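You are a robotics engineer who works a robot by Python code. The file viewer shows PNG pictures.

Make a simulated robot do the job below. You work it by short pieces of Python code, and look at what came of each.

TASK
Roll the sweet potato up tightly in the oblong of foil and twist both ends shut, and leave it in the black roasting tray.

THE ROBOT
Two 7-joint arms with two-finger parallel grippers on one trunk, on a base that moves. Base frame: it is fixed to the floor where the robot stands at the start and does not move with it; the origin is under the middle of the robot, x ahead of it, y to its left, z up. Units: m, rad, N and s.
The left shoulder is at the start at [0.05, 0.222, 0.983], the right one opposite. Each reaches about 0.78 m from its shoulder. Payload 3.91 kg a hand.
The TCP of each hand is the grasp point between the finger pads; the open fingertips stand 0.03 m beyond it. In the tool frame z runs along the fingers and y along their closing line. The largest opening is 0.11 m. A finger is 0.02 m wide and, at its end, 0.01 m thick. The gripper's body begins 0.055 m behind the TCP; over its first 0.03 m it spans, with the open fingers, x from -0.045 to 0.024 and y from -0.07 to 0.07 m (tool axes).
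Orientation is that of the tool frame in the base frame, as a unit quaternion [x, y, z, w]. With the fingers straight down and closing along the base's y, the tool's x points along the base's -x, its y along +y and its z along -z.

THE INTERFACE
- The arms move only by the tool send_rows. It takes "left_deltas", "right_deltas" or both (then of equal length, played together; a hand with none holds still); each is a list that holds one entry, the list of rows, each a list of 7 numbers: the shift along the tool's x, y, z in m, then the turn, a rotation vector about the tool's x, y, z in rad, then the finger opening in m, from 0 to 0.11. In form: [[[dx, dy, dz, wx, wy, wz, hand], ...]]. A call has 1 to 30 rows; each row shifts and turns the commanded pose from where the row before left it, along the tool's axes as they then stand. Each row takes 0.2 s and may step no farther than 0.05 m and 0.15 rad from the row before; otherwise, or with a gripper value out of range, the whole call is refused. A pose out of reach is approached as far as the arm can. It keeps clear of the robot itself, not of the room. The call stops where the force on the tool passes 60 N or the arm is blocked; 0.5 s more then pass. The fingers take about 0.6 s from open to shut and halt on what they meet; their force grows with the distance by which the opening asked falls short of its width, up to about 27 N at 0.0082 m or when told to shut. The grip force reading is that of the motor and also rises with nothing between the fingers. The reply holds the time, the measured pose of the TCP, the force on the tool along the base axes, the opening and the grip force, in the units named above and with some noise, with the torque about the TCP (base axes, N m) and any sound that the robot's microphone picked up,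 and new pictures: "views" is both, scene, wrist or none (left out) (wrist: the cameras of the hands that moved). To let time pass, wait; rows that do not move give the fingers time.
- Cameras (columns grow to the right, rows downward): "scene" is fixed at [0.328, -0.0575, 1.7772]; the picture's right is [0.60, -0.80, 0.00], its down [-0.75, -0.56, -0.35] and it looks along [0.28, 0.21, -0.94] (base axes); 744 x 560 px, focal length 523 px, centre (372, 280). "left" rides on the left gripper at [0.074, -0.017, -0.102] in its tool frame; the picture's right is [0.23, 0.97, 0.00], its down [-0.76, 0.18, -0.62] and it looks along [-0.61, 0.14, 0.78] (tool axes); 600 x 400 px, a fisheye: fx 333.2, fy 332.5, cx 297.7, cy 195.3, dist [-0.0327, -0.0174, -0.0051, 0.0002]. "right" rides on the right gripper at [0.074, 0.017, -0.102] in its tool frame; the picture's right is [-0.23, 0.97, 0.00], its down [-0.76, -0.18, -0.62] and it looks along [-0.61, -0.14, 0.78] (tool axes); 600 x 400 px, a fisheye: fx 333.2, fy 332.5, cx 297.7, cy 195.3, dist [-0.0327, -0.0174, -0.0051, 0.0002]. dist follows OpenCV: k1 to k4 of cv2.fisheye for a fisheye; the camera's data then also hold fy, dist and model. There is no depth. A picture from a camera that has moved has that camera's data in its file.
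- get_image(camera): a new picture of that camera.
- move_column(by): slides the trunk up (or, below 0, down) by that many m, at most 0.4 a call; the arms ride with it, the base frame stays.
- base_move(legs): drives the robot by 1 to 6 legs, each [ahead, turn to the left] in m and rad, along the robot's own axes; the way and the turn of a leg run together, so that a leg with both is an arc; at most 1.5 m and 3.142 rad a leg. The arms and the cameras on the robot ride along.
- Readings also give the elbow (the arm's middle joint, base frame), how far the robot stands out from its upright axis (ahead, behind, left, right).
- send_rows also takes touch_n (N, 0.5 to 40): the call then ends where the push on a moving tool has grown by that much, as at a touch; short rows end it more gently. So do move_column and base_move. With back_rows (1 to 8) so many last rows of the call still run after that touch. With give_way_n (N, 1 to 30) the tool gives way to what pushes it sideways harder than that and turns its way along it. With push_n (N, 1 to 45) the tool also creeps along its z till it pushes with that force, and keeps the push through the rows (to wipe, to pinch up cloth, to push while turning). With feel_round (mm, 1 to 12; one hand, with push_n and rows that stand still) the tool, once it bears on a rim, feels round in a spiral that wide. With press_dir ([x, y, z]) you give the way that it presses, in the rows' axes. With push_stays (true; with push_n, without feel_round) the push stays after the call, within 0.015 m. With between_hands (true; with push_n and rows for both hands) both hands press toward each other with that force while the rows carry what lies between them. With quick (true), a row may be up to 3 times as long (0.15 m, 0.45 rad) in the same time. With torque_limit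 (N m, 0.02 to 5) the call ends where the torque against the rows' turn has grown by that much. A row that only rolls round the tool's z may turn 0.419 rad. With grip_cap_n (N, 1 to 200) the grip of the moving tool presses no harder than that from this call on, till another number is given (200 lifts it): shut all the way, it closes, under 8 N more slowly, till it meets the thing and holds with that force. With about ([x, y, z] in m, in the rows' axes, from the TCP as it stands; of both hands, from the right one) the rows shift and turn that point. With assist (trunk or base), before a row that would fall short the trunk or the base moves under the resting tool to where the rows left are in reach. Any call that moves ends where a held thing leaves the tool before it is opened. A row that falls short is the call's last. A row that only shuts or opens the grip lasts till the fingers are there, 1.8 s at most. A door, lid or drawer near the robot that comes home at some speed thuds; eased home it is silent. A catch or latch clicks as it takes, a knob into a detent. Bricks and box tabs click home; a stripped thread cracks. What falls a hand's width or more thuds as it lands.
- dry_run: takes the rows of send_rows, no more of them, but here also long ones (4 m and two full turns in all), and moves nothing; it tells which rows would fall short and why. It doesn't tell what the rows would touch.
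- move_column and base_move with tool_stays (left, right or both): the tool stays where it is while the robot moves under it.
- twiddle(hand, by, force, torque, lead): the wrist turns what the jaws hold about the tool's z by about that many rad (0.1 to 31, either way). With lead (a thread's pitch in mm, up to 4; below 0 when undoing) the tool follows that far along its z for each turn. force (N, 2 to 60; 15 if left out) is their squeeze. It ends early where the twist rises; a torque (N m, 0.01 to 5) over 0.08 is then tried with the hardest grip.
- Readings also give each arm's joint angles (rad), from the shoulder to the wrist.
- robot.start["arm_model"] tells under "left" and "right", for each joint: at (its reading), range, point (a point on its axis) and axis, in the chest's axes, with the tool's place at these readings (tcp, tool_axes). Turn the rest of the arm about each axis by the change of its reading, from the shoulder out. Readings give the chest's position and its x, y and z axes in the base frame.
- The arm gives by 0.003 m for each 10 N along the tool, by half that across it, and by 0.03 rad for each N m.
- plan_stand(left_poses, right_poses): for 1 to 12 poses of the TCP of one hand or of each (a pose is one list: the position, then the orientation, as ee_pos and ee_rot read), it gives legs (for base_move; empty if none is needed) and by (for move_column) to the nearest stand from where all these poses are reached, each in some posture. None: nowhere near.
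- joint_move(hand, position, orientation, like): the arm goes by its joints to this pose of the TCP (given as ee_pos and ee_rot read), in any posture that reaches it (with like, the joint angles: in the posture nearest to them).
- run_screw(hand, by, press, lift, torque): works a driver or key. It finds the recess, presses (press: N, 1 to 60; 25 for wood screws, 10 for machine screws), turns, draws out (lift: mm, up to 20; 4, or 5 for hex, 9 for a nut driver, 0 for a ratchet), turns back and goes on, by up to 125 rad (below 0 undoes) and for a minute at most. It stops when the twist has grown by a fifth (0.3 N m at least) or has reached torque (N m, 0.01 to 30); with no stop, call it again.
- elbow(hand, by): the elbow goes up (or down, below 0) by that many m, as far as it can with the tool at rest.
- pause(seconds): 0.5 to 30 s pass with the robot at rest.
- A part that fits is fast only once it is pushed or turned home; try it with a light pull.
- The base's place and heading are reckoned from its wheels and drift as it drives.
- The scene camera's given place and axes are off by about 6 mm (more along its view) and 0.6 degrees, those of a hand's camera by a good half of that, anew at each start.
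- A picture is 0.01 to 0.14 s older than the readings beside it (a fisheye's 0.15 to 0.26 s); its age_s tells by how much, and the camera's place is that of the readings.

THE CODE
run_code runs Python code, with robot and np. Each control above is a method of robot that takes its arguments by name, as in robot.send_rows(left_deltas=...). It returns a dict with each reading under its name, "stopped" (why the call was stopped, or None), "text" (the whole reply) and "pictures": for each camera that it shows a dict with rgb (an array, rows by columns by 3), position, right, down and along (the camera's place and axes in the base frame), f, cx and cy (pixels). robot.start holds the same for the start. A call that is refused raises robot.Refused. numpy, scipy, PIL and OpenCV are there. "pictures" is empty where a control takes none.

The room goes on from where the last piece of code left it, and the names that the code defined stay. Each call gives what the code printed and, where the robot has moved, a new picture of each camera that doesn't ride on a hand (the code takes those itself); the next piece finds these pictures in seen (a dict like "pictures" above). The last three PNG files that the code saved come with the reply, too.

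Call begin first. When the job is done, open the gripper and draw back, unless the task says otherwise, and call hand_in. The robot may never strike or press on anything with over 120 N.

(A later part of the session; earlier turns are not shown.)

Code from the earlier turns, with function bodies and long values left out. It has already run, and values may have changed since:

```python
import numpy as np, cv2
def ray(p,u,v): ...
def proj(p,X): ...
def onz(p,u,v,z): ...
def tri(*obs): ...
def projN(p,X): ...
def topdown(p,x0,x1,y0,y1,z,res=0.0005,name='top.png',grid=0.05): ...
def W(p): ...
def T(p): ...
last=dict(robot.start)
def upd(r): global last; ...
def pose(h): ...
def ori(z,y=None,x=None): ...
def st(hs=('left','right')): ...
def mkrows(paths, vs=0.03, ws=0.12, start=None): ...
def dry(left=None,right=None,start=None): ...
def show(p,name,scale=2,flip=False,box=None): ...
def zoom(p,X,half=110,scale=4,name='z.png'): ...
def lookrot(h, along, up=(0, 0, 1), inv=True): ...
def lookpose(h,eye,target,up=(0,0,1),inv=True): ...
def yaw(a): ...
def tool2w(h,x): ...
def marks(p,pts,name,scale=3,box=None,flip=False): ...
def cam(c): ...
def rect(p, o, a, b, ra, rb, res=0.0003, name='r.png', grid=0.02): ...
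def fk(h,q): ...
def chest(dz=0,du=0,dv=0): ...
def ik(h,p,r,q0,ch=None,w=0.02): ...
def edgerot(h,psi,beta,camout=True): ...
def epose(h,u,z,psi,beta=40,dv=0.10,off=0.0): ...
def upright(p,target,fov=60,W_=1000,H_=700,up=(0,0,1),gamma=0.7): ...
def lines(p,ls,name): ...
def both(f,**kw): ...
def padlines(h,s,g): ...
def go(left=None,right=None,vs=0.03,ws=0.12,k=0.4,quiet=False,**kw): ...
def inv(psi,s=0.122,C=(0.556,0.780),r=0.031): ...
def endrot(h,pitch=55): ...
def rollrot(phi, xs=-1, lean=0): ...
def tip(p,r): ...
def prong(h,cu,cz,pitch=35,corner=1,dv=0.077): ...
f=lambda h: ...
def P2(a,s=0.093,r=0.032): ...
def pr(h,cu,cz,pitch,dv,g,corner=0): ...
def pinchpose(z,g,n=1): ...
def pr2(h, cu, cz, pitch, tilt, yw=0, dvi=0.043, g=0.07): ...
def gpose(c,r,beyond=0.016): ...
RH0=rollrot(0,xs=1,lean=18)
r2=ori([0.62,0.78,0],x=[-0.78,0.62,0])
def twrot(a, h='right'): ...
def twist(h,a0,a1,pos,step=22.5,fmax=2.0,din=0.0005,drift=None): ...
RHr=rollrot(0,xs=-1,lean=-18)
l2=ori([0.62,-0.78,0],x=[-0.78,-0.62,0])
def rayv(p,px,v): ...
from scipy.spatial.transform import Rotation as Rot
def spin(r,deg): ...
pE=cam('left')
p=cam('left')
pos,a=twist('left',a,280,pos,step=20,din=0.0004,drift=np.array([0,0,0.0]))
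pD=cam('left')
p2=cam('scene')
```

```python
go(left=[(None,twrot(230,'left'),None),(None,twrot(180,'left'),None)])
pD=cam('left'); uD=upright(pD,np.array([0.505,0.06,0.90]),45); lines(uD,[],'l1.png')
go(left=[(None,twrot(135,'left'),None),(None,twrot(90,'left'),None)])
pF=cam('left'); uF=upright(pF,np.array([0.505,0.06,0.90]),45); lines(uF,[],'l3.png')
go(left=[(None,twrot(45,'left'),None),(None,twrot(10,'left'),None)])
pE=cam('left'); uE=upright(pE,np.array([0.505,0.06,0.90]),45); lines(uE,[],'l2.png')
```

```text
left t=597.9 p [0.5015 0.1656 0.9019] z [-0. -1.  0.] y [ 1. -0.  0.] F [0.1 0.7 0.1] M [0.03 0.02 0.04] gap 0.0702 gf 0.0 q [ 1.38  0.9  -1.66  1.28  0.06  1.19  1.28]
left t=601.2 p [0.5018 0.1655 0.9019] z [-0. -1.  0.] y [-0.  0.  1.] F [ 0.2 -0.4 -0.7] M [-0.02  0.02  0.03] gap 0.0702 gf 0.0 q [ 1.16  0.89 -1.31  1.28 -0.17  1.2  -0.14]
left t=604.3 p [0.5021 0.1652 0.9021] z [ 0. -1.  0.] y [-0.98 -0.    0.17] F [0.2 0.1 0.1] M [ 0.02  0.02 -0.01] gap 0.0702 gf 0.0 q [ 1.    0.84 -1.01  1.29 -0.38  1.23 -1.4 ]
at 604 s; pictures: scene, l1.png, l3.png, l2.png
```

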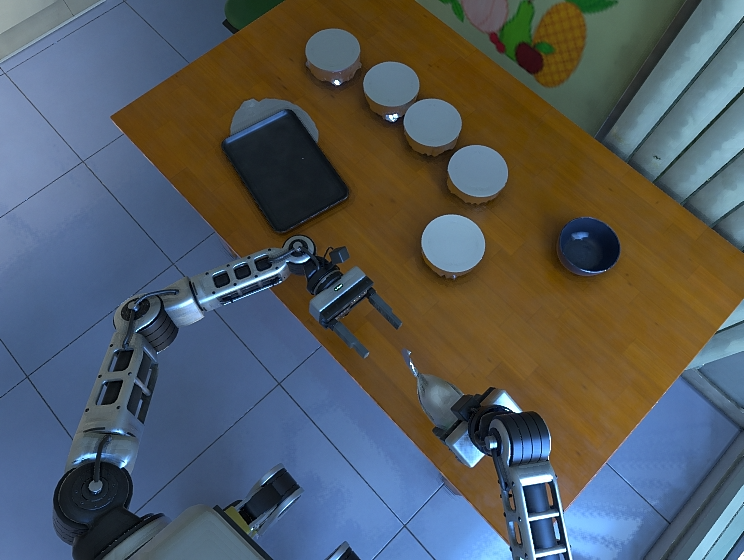

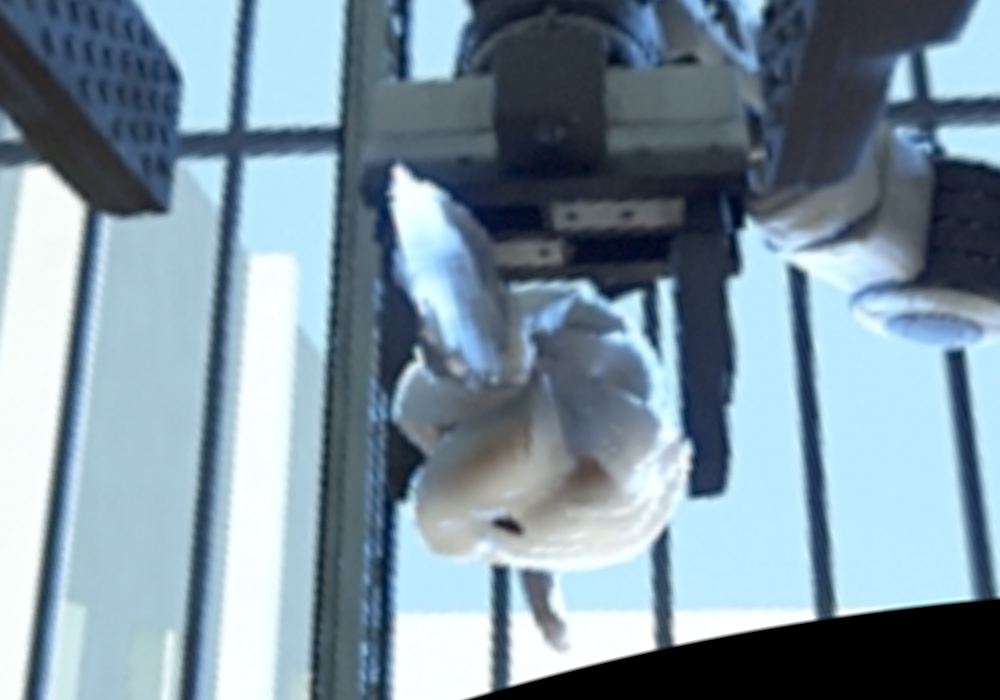

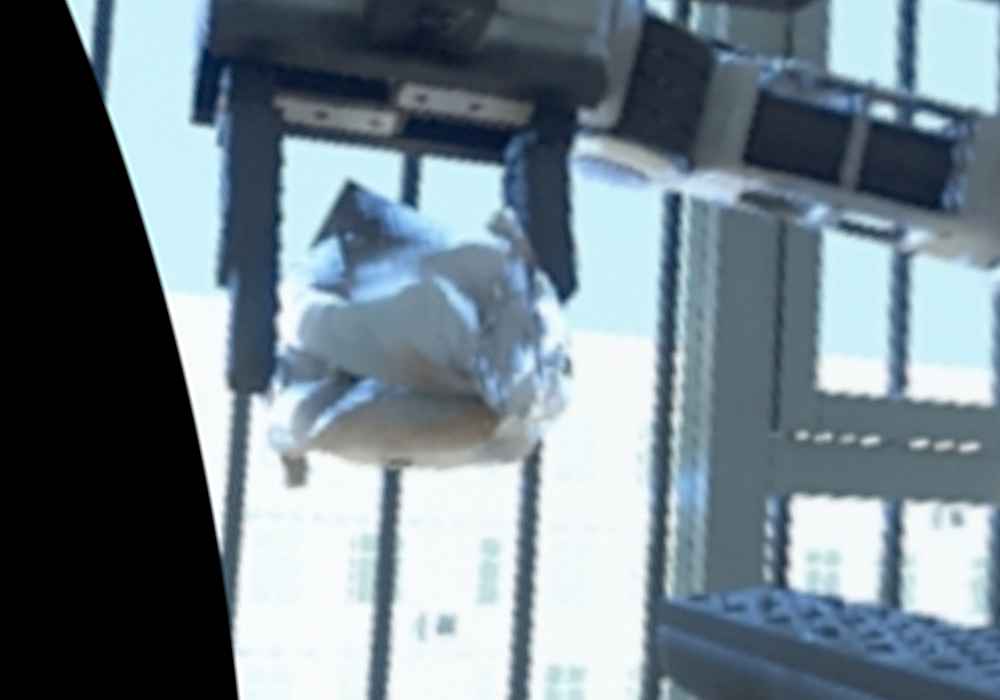

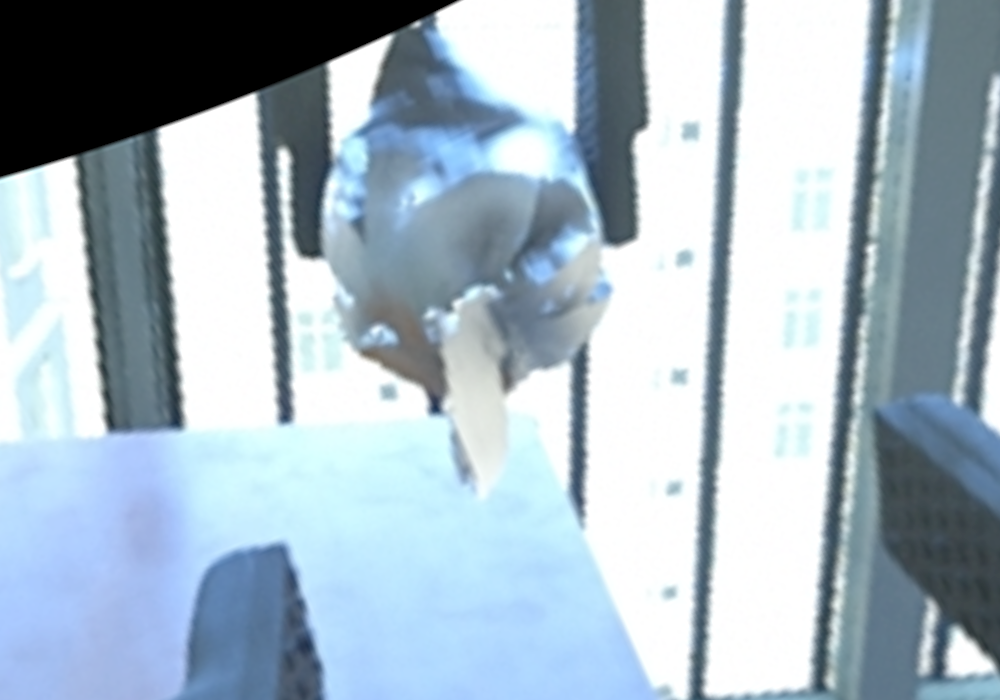

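```python
pos=np.array([0.508,0.103,0.904])
go(left=[(None,twrot(18,'left'),0.06),(pos,None,0.06,6),(None,None,0.02,4),(None,None,0.0,3),(None,None,0.0,3)])
pos,a=twist('left',18,165,pos,step=21,din=0.0003,drift=np.array([-0.005,0,-0.001]))
go(left=[(None,None,0.07,6),(np.array([0.503,0.16,0.902]),None,0.07,5)])
pD=cam('left'); lines(upright(pD,np.array([0.505,0.05,0.90]),45),[],'l1.png')
p2=cam('scene'); topdown(p2,0.44,0.58,-0.04,0.16,0.90,0.0002,'t.png',0.02)
```

```text
left t=608.8 p [0.5075 0.1026 0.9059] z [-0. -1. -0.] y [-0.95  0.    0.31] F [-0.5  0.1  0.1] M [ 0.02  0.01 -0.03] gap 0.0023 gf 23.4 q [ 1.04  0.75 -1.09  1.34 -0.4   1.08 -1.24]
a 39 v 0.1027 pull -0.0 F [0.1 0.  0. ] M [ 0.031 -0.066 -0.01 ] gap 0.0023 j7 -0.91
a 60 v 0.1024 pull -0.1 F [-1.   0.1  0. ] M [ 0.023 -0.016  0.02 ] gap 0.0023 j7 -0.59
a 81 v 0.1021 pull 0.4 F [ 0.4 -0.4  0.9] M [ 0.051 -0.062 -0.04 ] gap 0.0023 j7 -0.27
a 102 v 0.1018 pull 1.4 F [-0.5 -1.4  0.5] M [ 0.002 -0.01  -0.01 ] gap 0.0023 j7 0.07
a 123 v 0.1015 pull 0.5 F [ 0.7 -0.5  0. ] M [-0.005 -0.031  0.   ] gap 0.0023 j7 0.38
a 144 v 0.1012 pull 0.7 F [ 0.6 -0.7  1.2] M [ 0.012 -0.008  0.01 ] gap 0.0022 j7 0.70
a 165 v 0.1009 pull 0.2 F [-0.7 -0.2  0.2] M [-0.002 -0.051  0.01 ] gap 0.0022 j7 1.03
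left t=624.5 p [0.5029 0.159  0.9016] z [-0. -1.  0.] y [ 0.97 -0.    0.26] F [-0.8  0.1 -0.3] M [ 0.01 -0.03  0.  ] gap 0.0703 gf 0.1 q [ 1.4   0.89 -1.68  1.29  0.08  1.18  1.02]
at 625 s; pictures: scene, l1.png, t.png
```

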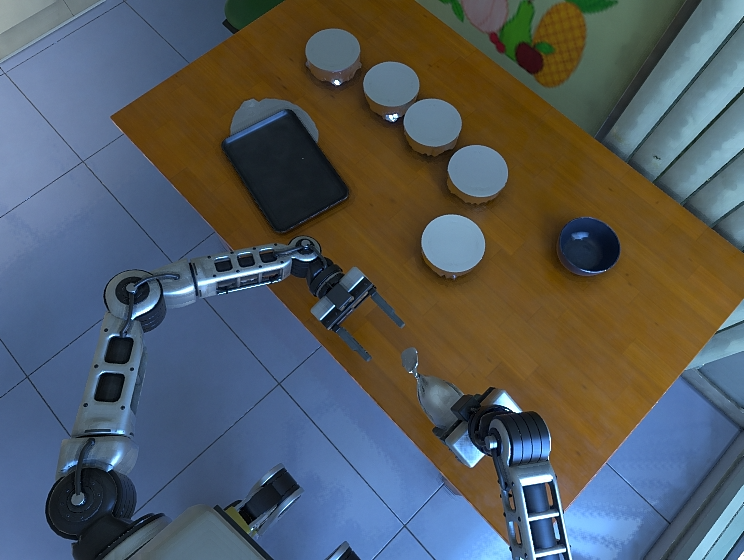

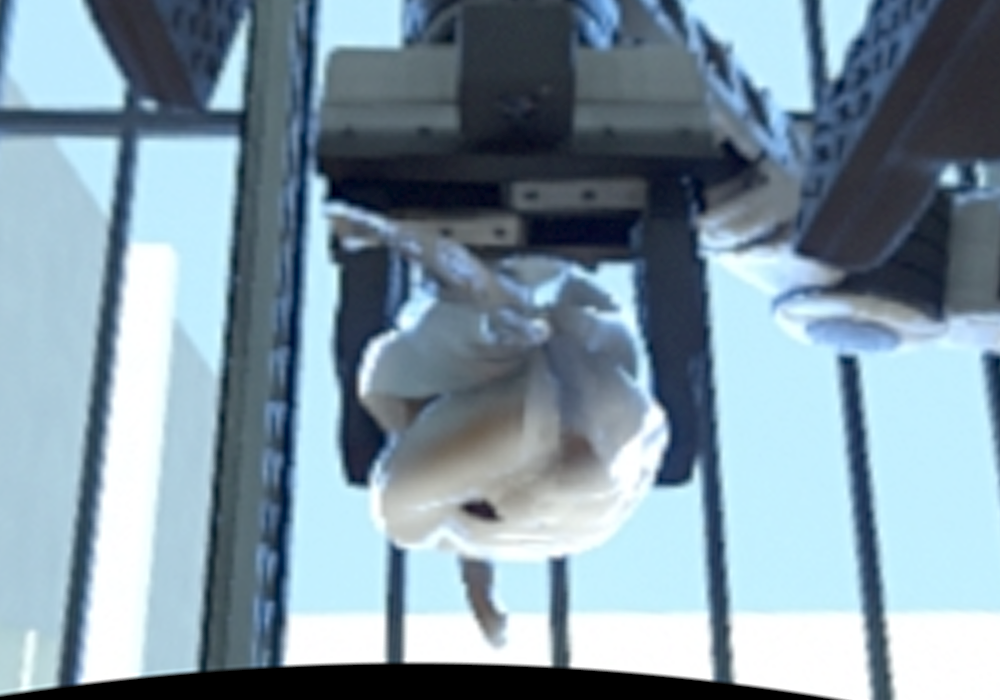

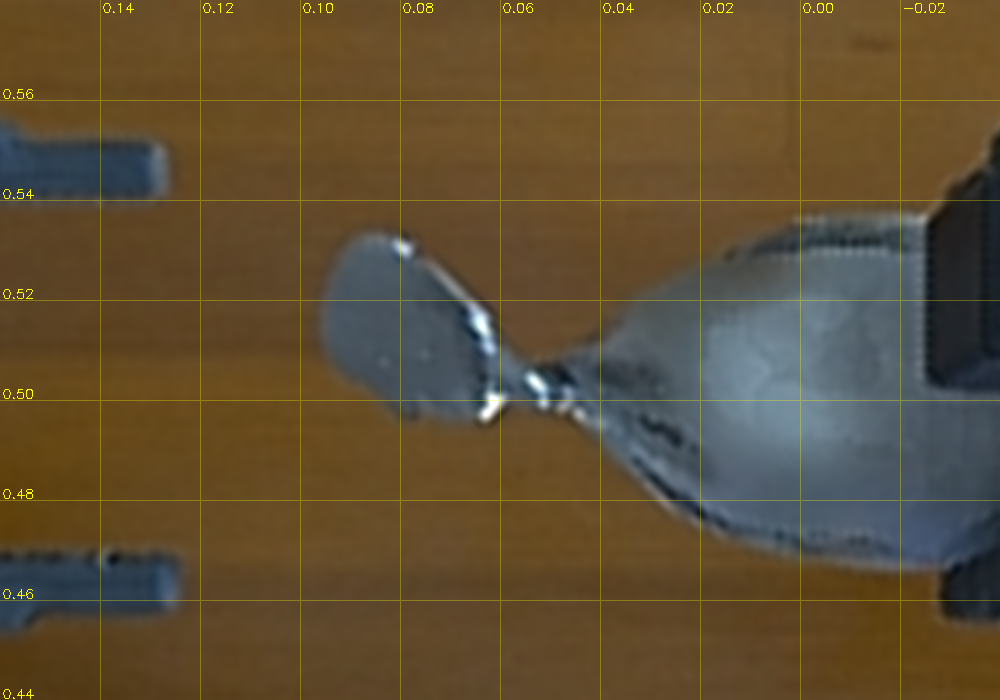

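```python
go(left=[(np.array([0.50,0.22,0.93]),twrot(120,'left'),0.10),(None,twrot(60,'left'),None),(np.array([0.50,0.24,0.93]),twrot(0,'left'),None)])
pr=pose('right')[0]
tgt=np.array([0.53,-0.045,0.815])
go(right=[(tgt,RHr,0.05)],vs=0.02)
go(right=[(tgt+np.array([0,0,-0.03]),RHr,0.05,15)],touch_n=2.0)
print(last['stopped'] if isinstance(last,dict) and 'stopped' in last else None)
p2=cam('scene'); lines(upright(p2,np.array([0.53,-0.03,0.78]),22),[],'s.png')
```

```text
left t=630.0 p [0.4994 0.2403 0.9294] z [-0.01 -1.    0.  ] y [-1.    0.01 -0.  ] F [-0.3 -0.8 -0.5] M [-0.    0.01  0.01] gap 0.1004 gf 0.0 q [ 1.08  0.94 -1.06  1.15 -0.29  1.43 -1.6 ]
right t=631.7 p [ 0.5297 -0.0445  0.8159] z [ 0.    0.31 -0.95] y [-1.  0.  0.] F [-0.4 -0.1 -1.6] M [0.01 0.01 0.03] gap 0.065 gf 12.6 q [ 1.58  0.35 -1.69  1.21 -1.3   1.23  2.38]
["stopped in row 13 (right hand): the force on the tool changed by as much as was asked; the commanded pose now lies on the row's line, as far along as the tool got"]
STOPPED
right t=634.7 p [ 0.5313 -0.0456  0.7948] z [ 0.    0.31 -0.95] y [-1.  0.  0.] F [ 0.3  0.1 -0.5] M [ 0.    0.   -0.05] gap 0.065 gf 13.0 q [ 1.55  0.35 -1.7   1.2  -1.32  1.2   2.37]
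stopped in row 13 (right hand): the force on the tool changed by as much as was asked; the commanded pose now lies on the row's line, as far along as the tool got
at 635 s; pictures: scene, s.png
```

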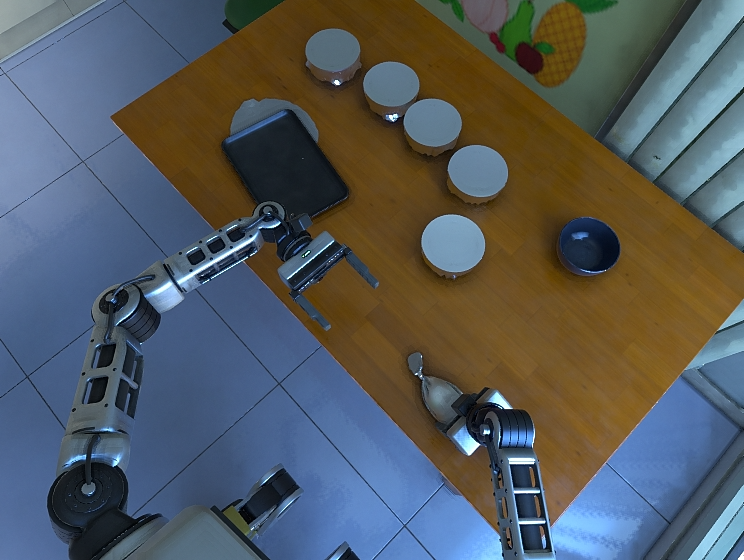

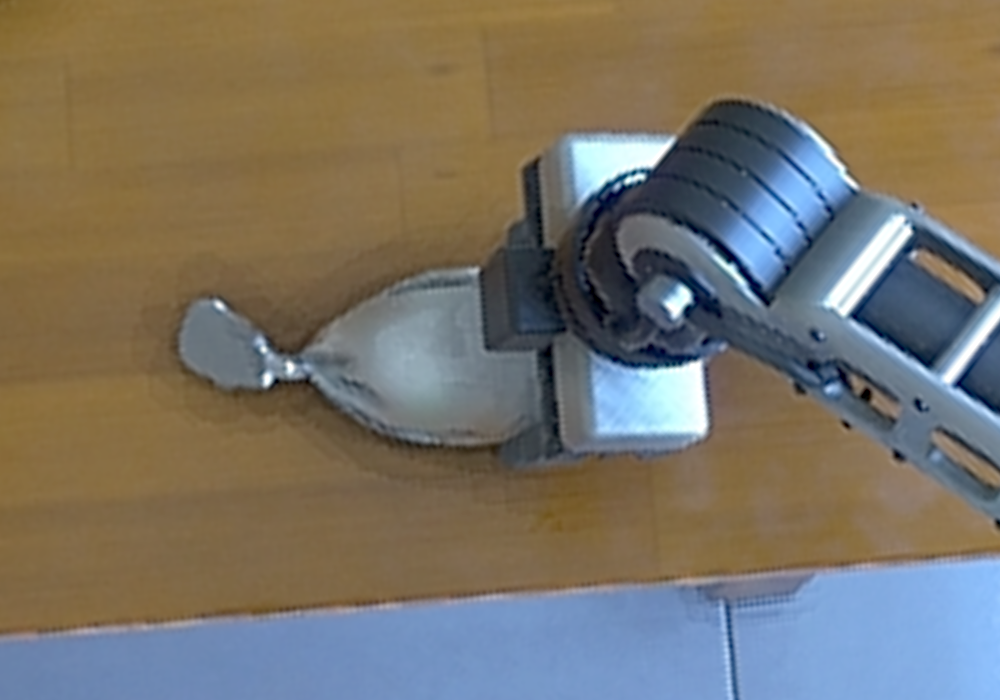

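```python
pr=pose('right')[0]
go(right=[(None,None,0.068,3),(None,None,0.08,4),(None,None,0.10,3),(pr+np.array([0,-0.02,0.06]),None,0.10,5),(np.array([0.53,-0.10,0.90]),None,0.10)])
pR=cam('right'); lines(upright(pR,np.array([0.53,-0.04,0.78]),90,up=(1,0,0)),[],'r.png')
go(right=[(np.array([0.50,-0.24,0.92]),None,0.10)])
p2=cam('scene'); topdown(p2,0.45,0.62,-0.22,0.14,0.78,0.0003,'t.png',0.02)
print(l2, r2)
```

```text
right t=638.8 p [ 0.5276 -0.0998  0.9007] z [ 0.    0.31 -0.95] y [-1.  0. -0.] F [0.3 0.1 0.9] M [-0.02 -0.03  0.02] gap 0.1003 gf 0.1 q [ 1.72  0.49 -1.63  1.27 -1.23  1.4   2.34]
right t=640.3 p [ 0.4974 -0.2392  0.9225] z [ 0.    0.31 -0.95] y [-1.  0. -0.] F [0.3 0.4 0.3] M [0. 0. 0.] gap 0.1003 gf 0.1 q [ 1.76  0.86 -1.6   1.42 -1.2   1.53  2.15]
Rotation.from_matrix(array([[-0.7828,  0.    ,  0.6222],
                            [-0.6222,  0.    , -0.7828],
                            [ 0.    , -1.    ,  0.    ]])) Rotation.from_matrix(array([[-0.7828,  0.    ,  0.6222],
                            [ 0.6222,  0.    ,  0.7828],
                            [ 0.    ,  1.    ,  0.    ]]))
at 640 s; pictures: scene, r.png, t.png
```

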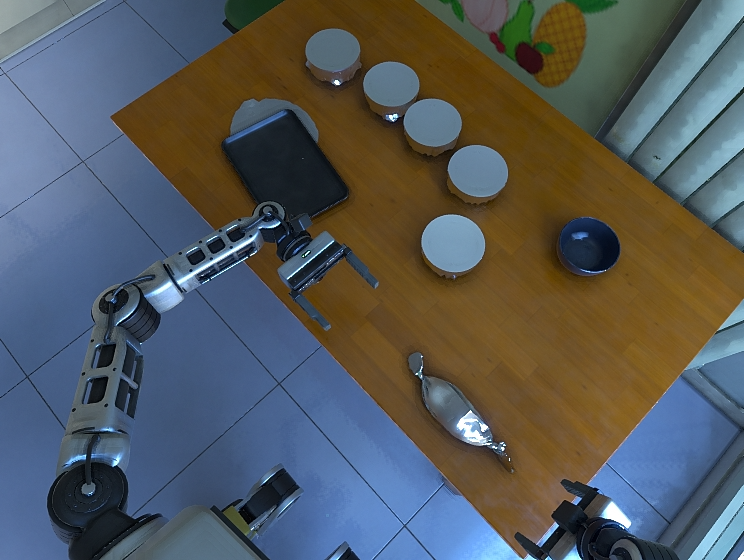

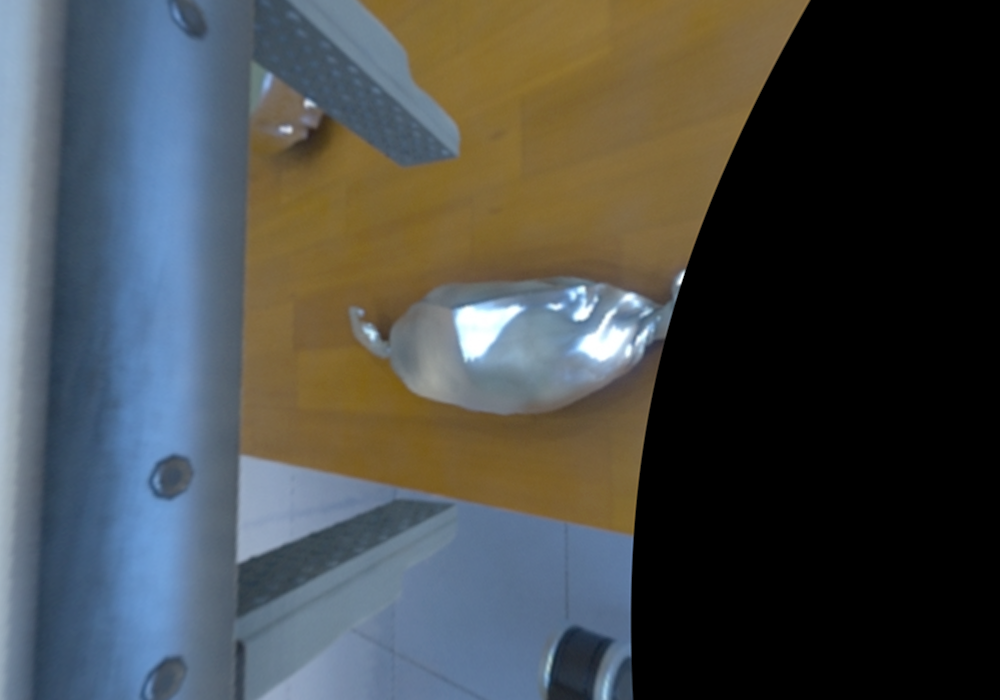

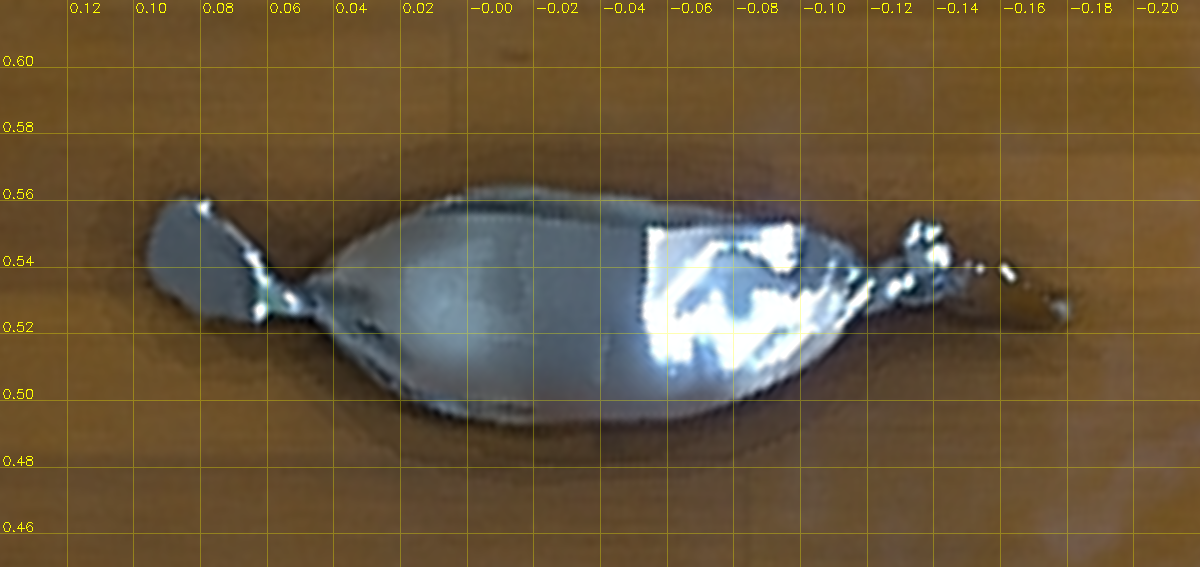

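```python
wp=[(np.array([0.42,-0.15,0.92]),twrot(0,'right'),0.10)]
wp=[(np.array([0.40,-0.12,0.93]),r2,0.10),(np.array([0.385,-0.04,0.82]),r2,0.10)]
d=dry(right=wp)
```

```text
every row is in reach
at 640 s; pictures: scene
```

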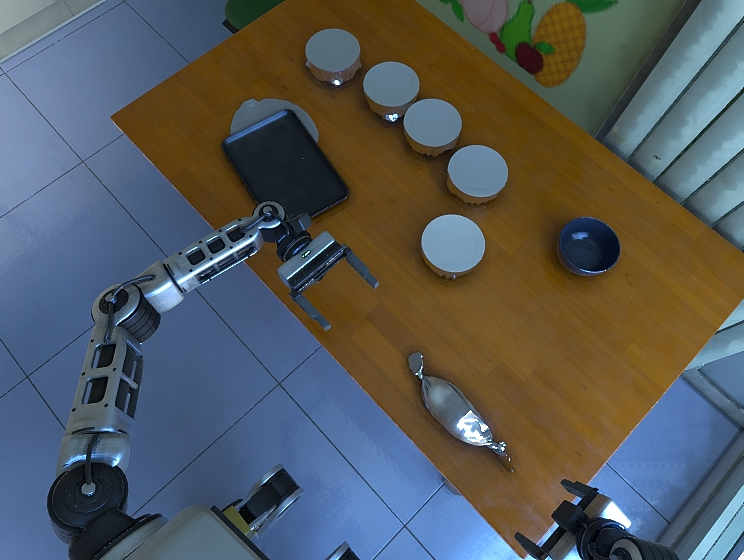

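```python
wp=[(np.array([0.40,-0.12,0.93]),r2,0.11),(np.array([0.44,0.0,0.84]),r2,0.11)]
go(right=wp)
pR=cam('right'); print(pR['position'])
def side(p,name,u=0.53,v0=-0.20,v1=0.11):
    rect(p,np.array([u,0,0]),np.array([0,-1,0]),np.array([0,0,1]),(-v1,-v0),(0.74,0.85),0.00025,name,0.02)
side(pR,'t.png')
lines(upright(pR,np.array([0.53,-0.04,0.78]),75),[],'r.png')
```

```text
right t=646.0 p [0.4399 0.0013 0.839 ] z [0.62 0.79 0.  ] y [-0. -0.  1.] F [-0.6 -0.1 -0.1] M [-0.02  0.01 -0.02] gap 0.1093 gf 0.1 q [ 0.49  0.65 -0.98  2.02 -0.01 -0.2   2.34]
[ 0.3209 -0.0301  0.8518]
at 646 s; pictures: scene, t.png, r.png
```

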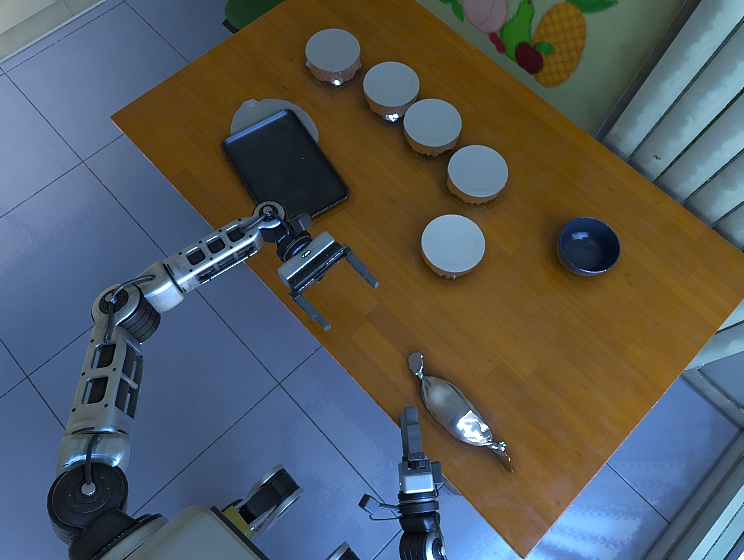

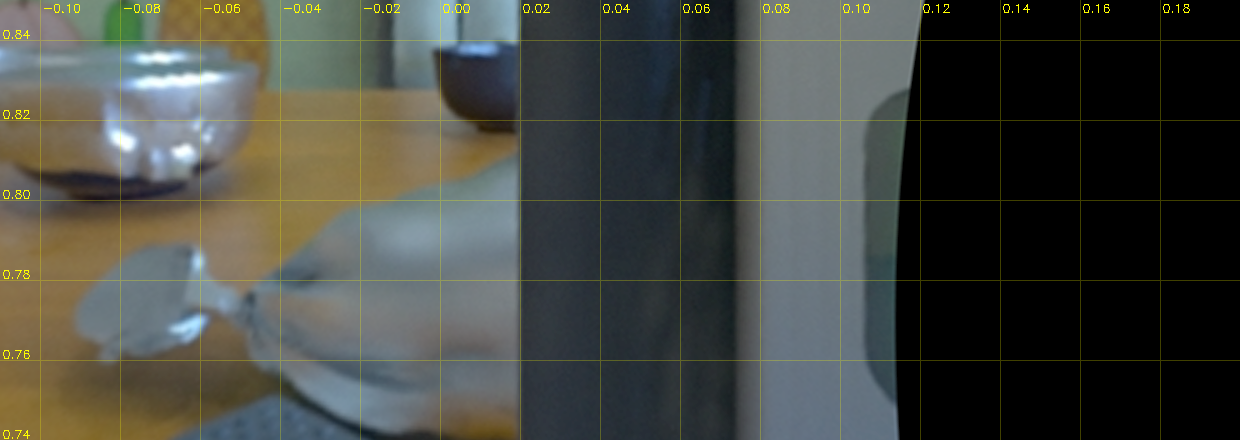

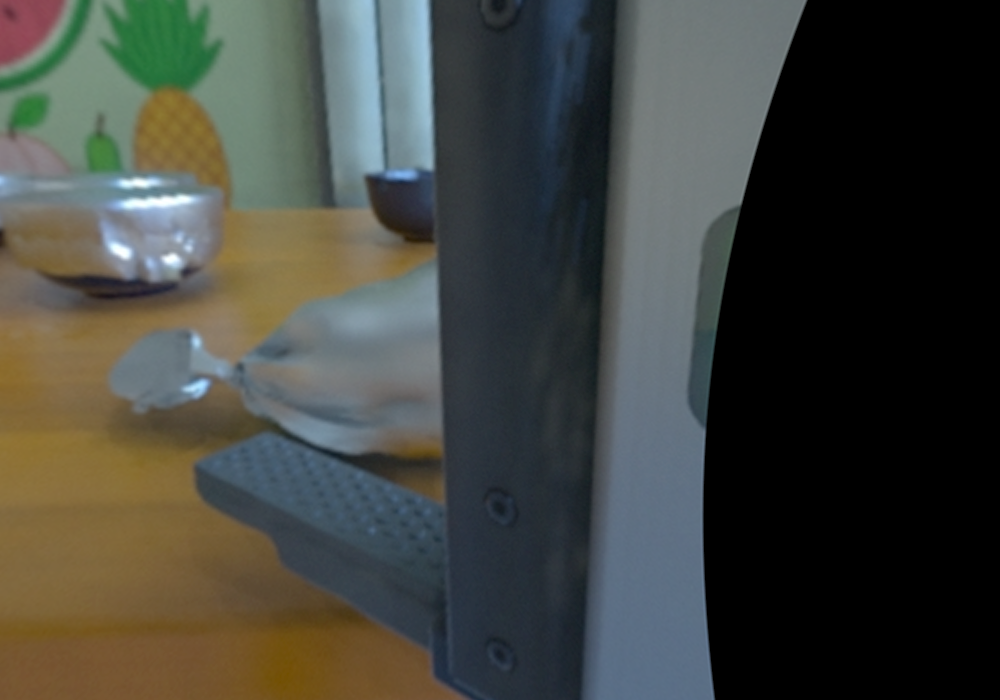

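```python
r2b=yaw(-12)*r2 if not callable(getattr(yaw(0),'as_matrix',None)) is False else r2
r2b=Rot.from_euler('z',-12,degrees=True)*r2
go(right=[(np.array([0.40,-0.10,0.835]),r2b,0.11),(np.array([0.395,-0.10,0.80]),r2b,0.11)])
pR=cam('right'); print(pR['position'])
side(pR,'t.png')
lines(upright(pR,np.array([0.53,-0.04,0.78]),65),[],'r.png')
```

```text
right t=647.6 p [ 0.3936 -0.0997  0.7997] z [ 0.77  0.64 -0.  ] y [ 0. -0.  1.] F [-0.3  0.1 -0.8] M [-0.01 -0.02 -0.01] gap 0.1093 gf 0.0 q [-0.11  0.73 -0.53  2.19 -0.19 -0.11  2.3 ]
[ 0.2721 -0.1034  0.8144]
at 648 s; pictures: scene, t.png, r.png
```

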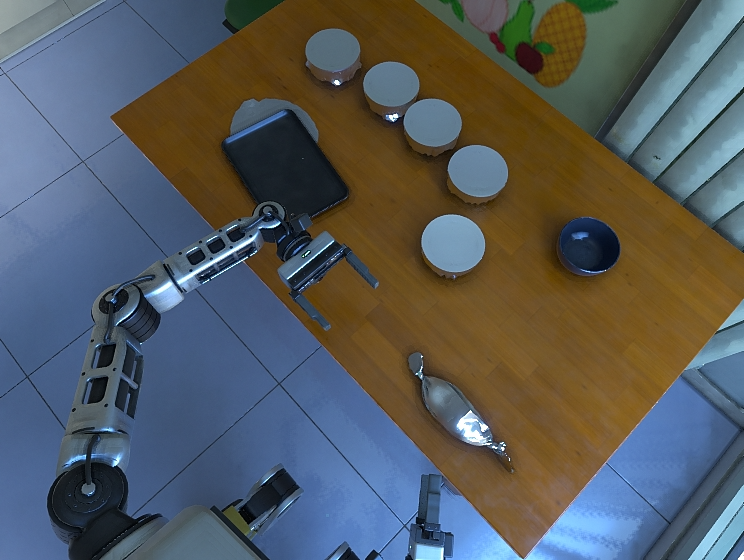

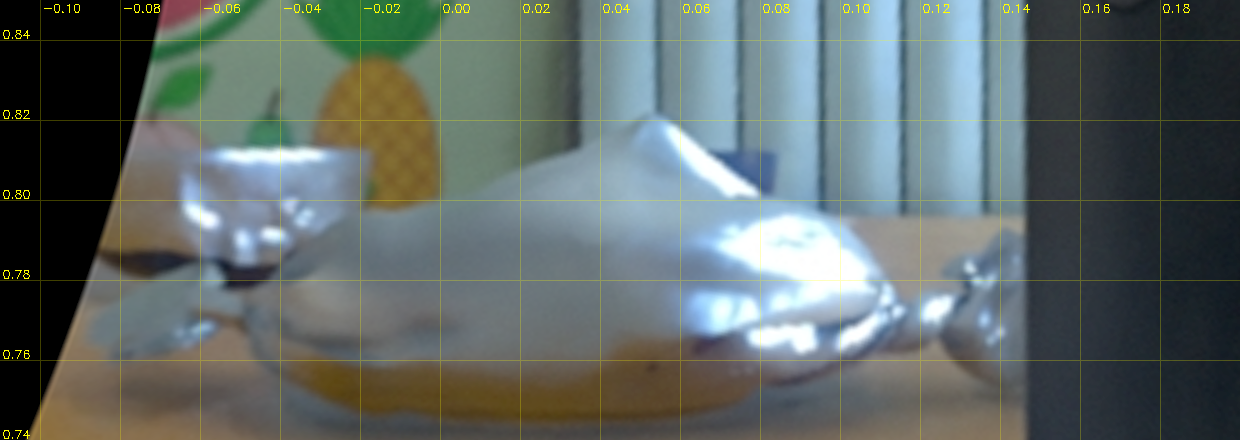

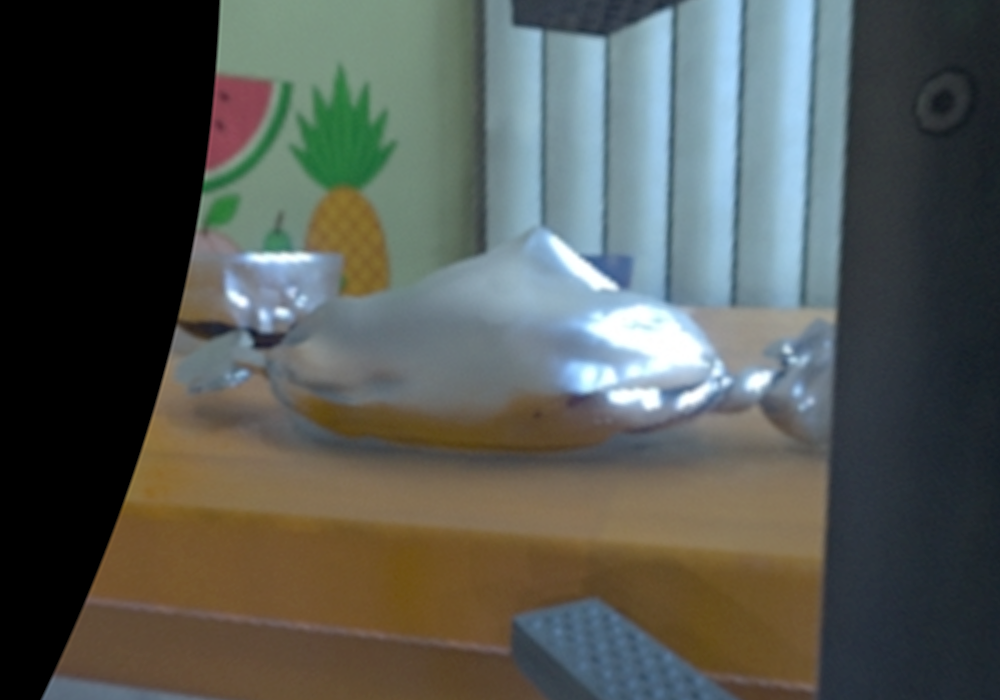

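```python
RLv=ori([0,0,-1],y=[1,0,0]); print(RLv.as_matrix().round(2))
wp=[(np.array([0.50,0.2,0.96]),twrot(0,'left'),0.024),(None,twrot(90,'left'),None),(None,twrot(170,'left'),None),(np.array([0.52,0.05,0.93]),RH0,None),(np.array([0.53,-0.045,0.875]),RLv,0.024)]
d=dry(left=wp)
if 'short' not in d['text']:
    go(left=wp)
    pL=cam('left'); lines(upright(pL,np.array([0.53,-0.04,0.79]),50),[],'l.png')
    pR=cam('right'); side(pR,'t.png')
```

```text
[[ 0.  1.  0.]
 [ 1.  0.  0.]
 [ 0.  0. -1.]]
every row is in reach
left t=657.2 p [ 0.5285 -0.0479  0.8734] z [-0.  0. -1.] y [ 1. -0. -0.] F [ 0.3  0.1 -0.3] M [0.03 0.02 0.01] gap 0.0239 gf 0.0 q [ 1.88 -0.2  -2.15  0.75 -0.89  1.4   2.37]
at 657 s; pictures: scene, l.png, t.png
```

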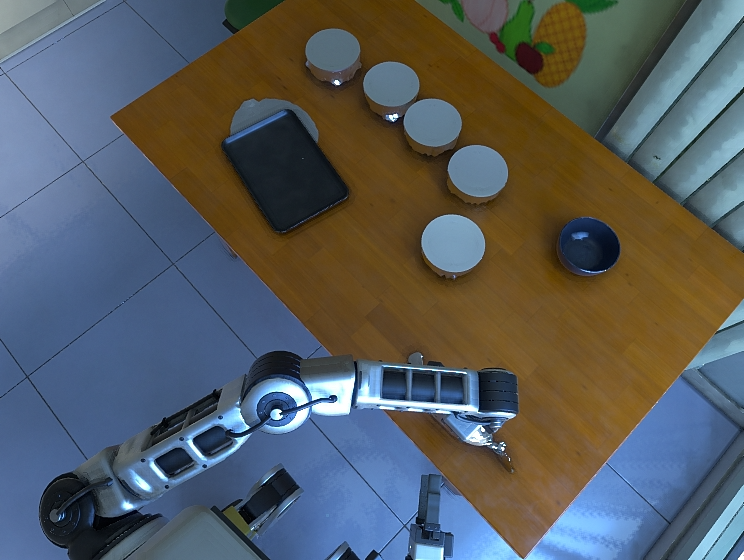

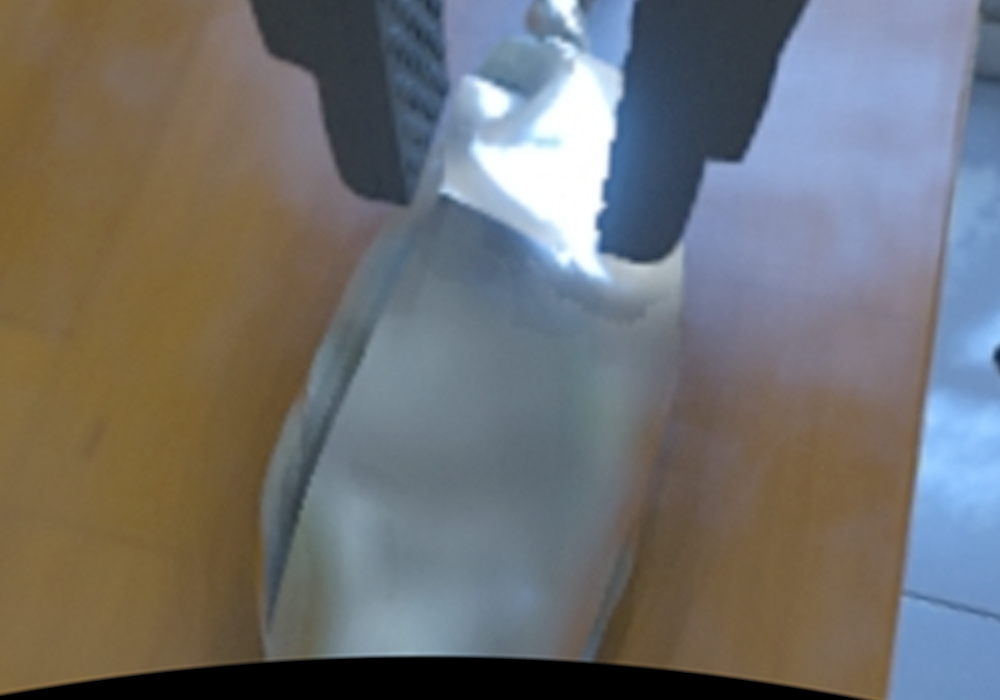

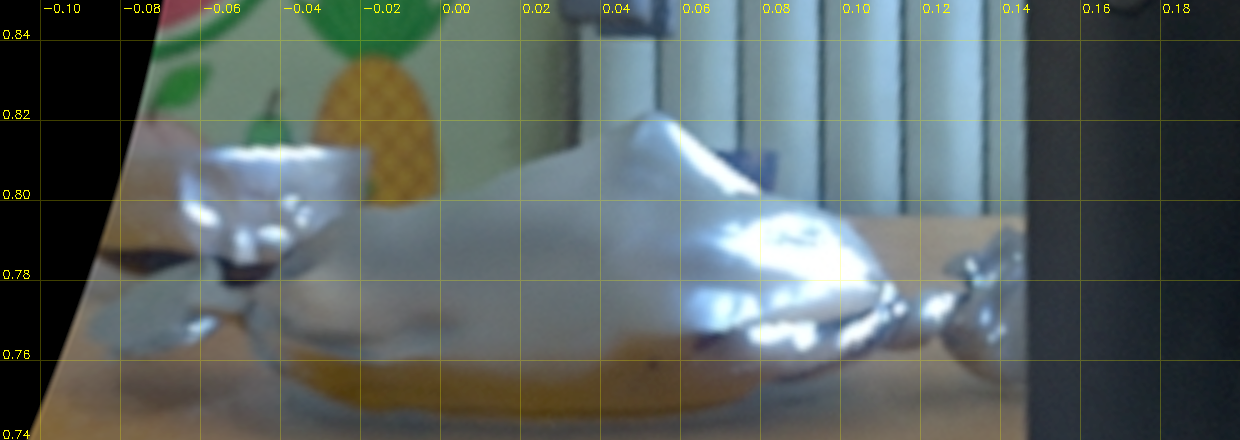

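```python
uL=upright(pL,np.array([0.53,-0.04,0.79]),50)
px=proj(pR,np.array([0.53,-0.0545,0.822]))
pk=tri((uL,441,193),(pR,float(np.ravel(px)[0]),float(np.ravel(px)[1]))); print(pk)
pk=pk[0]
gap=max(0.010,min(0.03,2*(pk[0]-0.529)-0.008)); print(gap)
go(left=[(np.array([0.529,-0.052,0.858]),RLv,gap,4)])
go(left=[(np.array([0.529,-0.055,0.822]),RLv,gap,18)],touch_n=4.0)
pL=cam('left'); lines(upright(pL,np.array([0.53,-0.04,0.79]),60),[],'l.png')
pR=cam('right'); side(pR,'t.png')
```

```text
(array([ 0.5429, -0.0519,  0.8223]), [array([ 0. , -0.7]), array([-0.1, -0.1])])
0.01977899313511778
left t=658.9 p [ 0.5291 -0.0518  0.858 ] z [ 0.  0. -1.] y [1. 0. 0.] F [-0.6 -0.4  0.4] M [-0.01  0.02  0.01] gap 0.0202 gf 0.1 q [ 1.85 -0.22 -2.16  0.73 -0.9   1.38  2.37]
["stopped in row 12 (left hand): the force on the tool changed by as much as was asked; the commanded pose now lies on the row's line, as far along as the tool got"]
STOPPED
left t=661.7 p [ 0.5292 -0.0542  0.8399] z [-0.  0. -1.] y [ 1. -0. -0.] F [-0.1 -0.4  1.6] M [0.01 0.06 0.  ] gap 0.02 gf 0.2 q [ 1.81 -0.22 -2.17  0.73 -0.92  1.36  2.38]
at 662 s; pictures: scene, l.png, t.png
```

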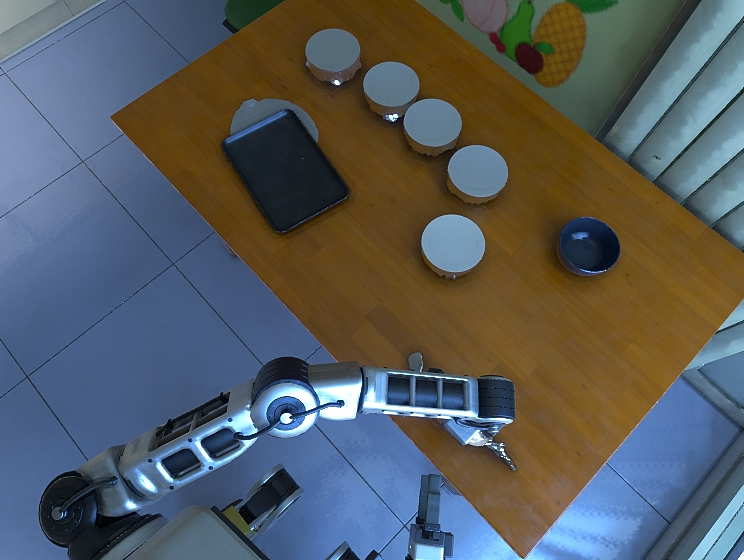

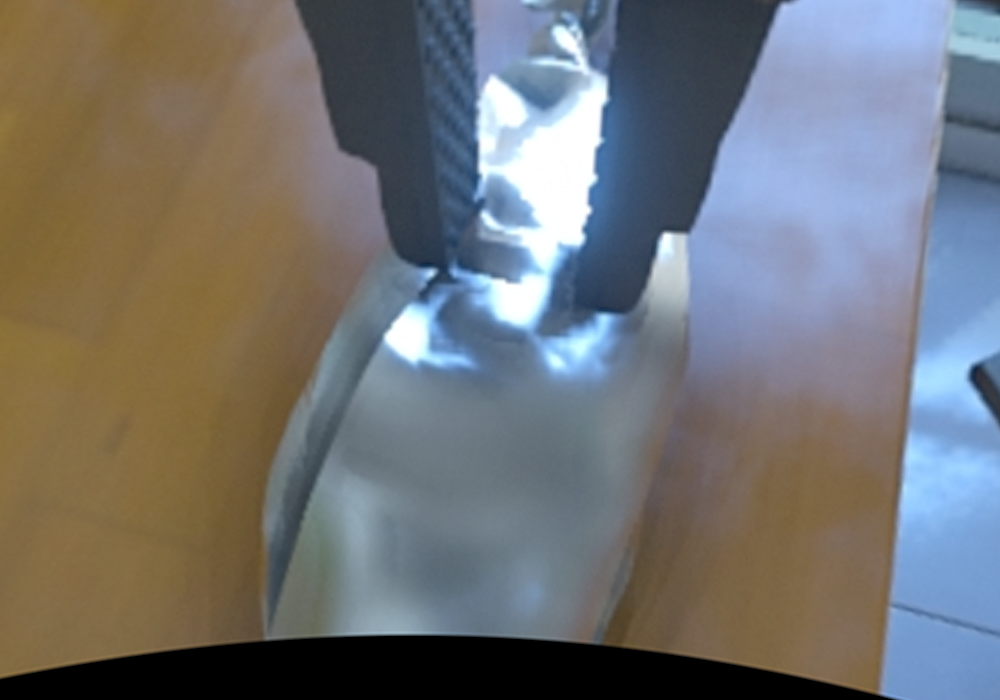

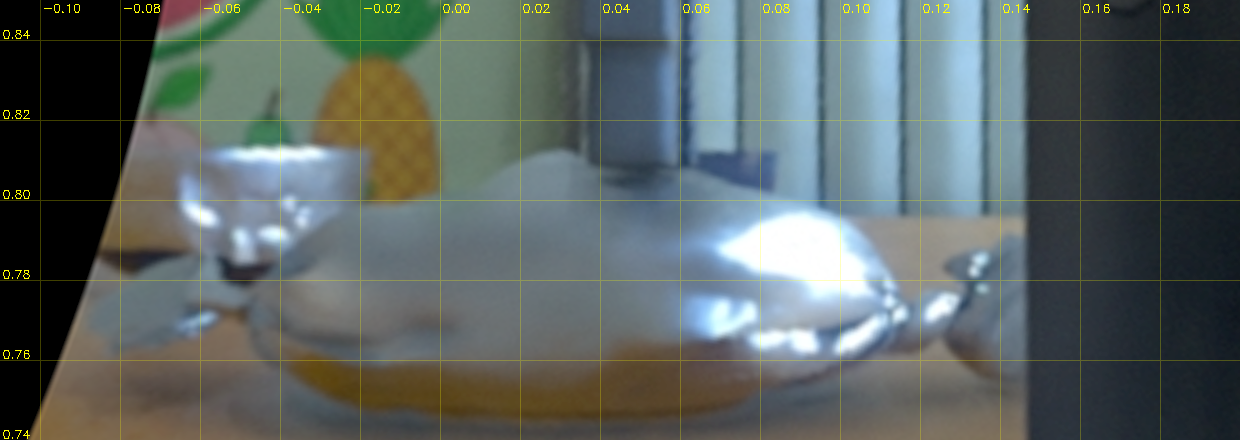

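```python
go(left=[(np.array([0.529,-0.054,0.829]),RLv,gap,12)],touch_n=6.0)
pR=cam('right'); side(pR,'t0.png')
go(left=[(np.array([0.529,-0.054,0.865]),RLv,gap,5)])
pL=cam('left'); lines(upright(pL,np.array([0.53,-0.04,0.79]),60),[],'l.png')
pR=cam('right'); side(pR,'t.png')
```

```text
["stopped in row 5 (left hand): the force on the tool changed by as much as was asked; the commanded pose now lies on the row's line, as far along as the tool got"]
STOPPED
left t=663.3 p [ 0.5289 -0.054   0.8399] z [-0. -0. -1.] y [ 1. -0. -0.] F [-1.  -1.   1.7] M [0.03 0.05 0.  ] gap 0.02 gf 0.2 q [ 1.81 -0.21 -2.13  0.74 -0.95  1.36  2.39]
left t=664.7 p [ 0.5293 -0.0528  0.8643] z [-0. -0. -1.] y [ 1. -0. -0.] F [-0.5  0.7  0.5] M [ 0.01  0.01 -0.03] gap 0.02 gf 0.0 q [ 1.85 -0.2  -2.11  0.73 -0.94  1.4   2.38]
at 665 s; pictures: scene, t0.png, l.png, t.png
```

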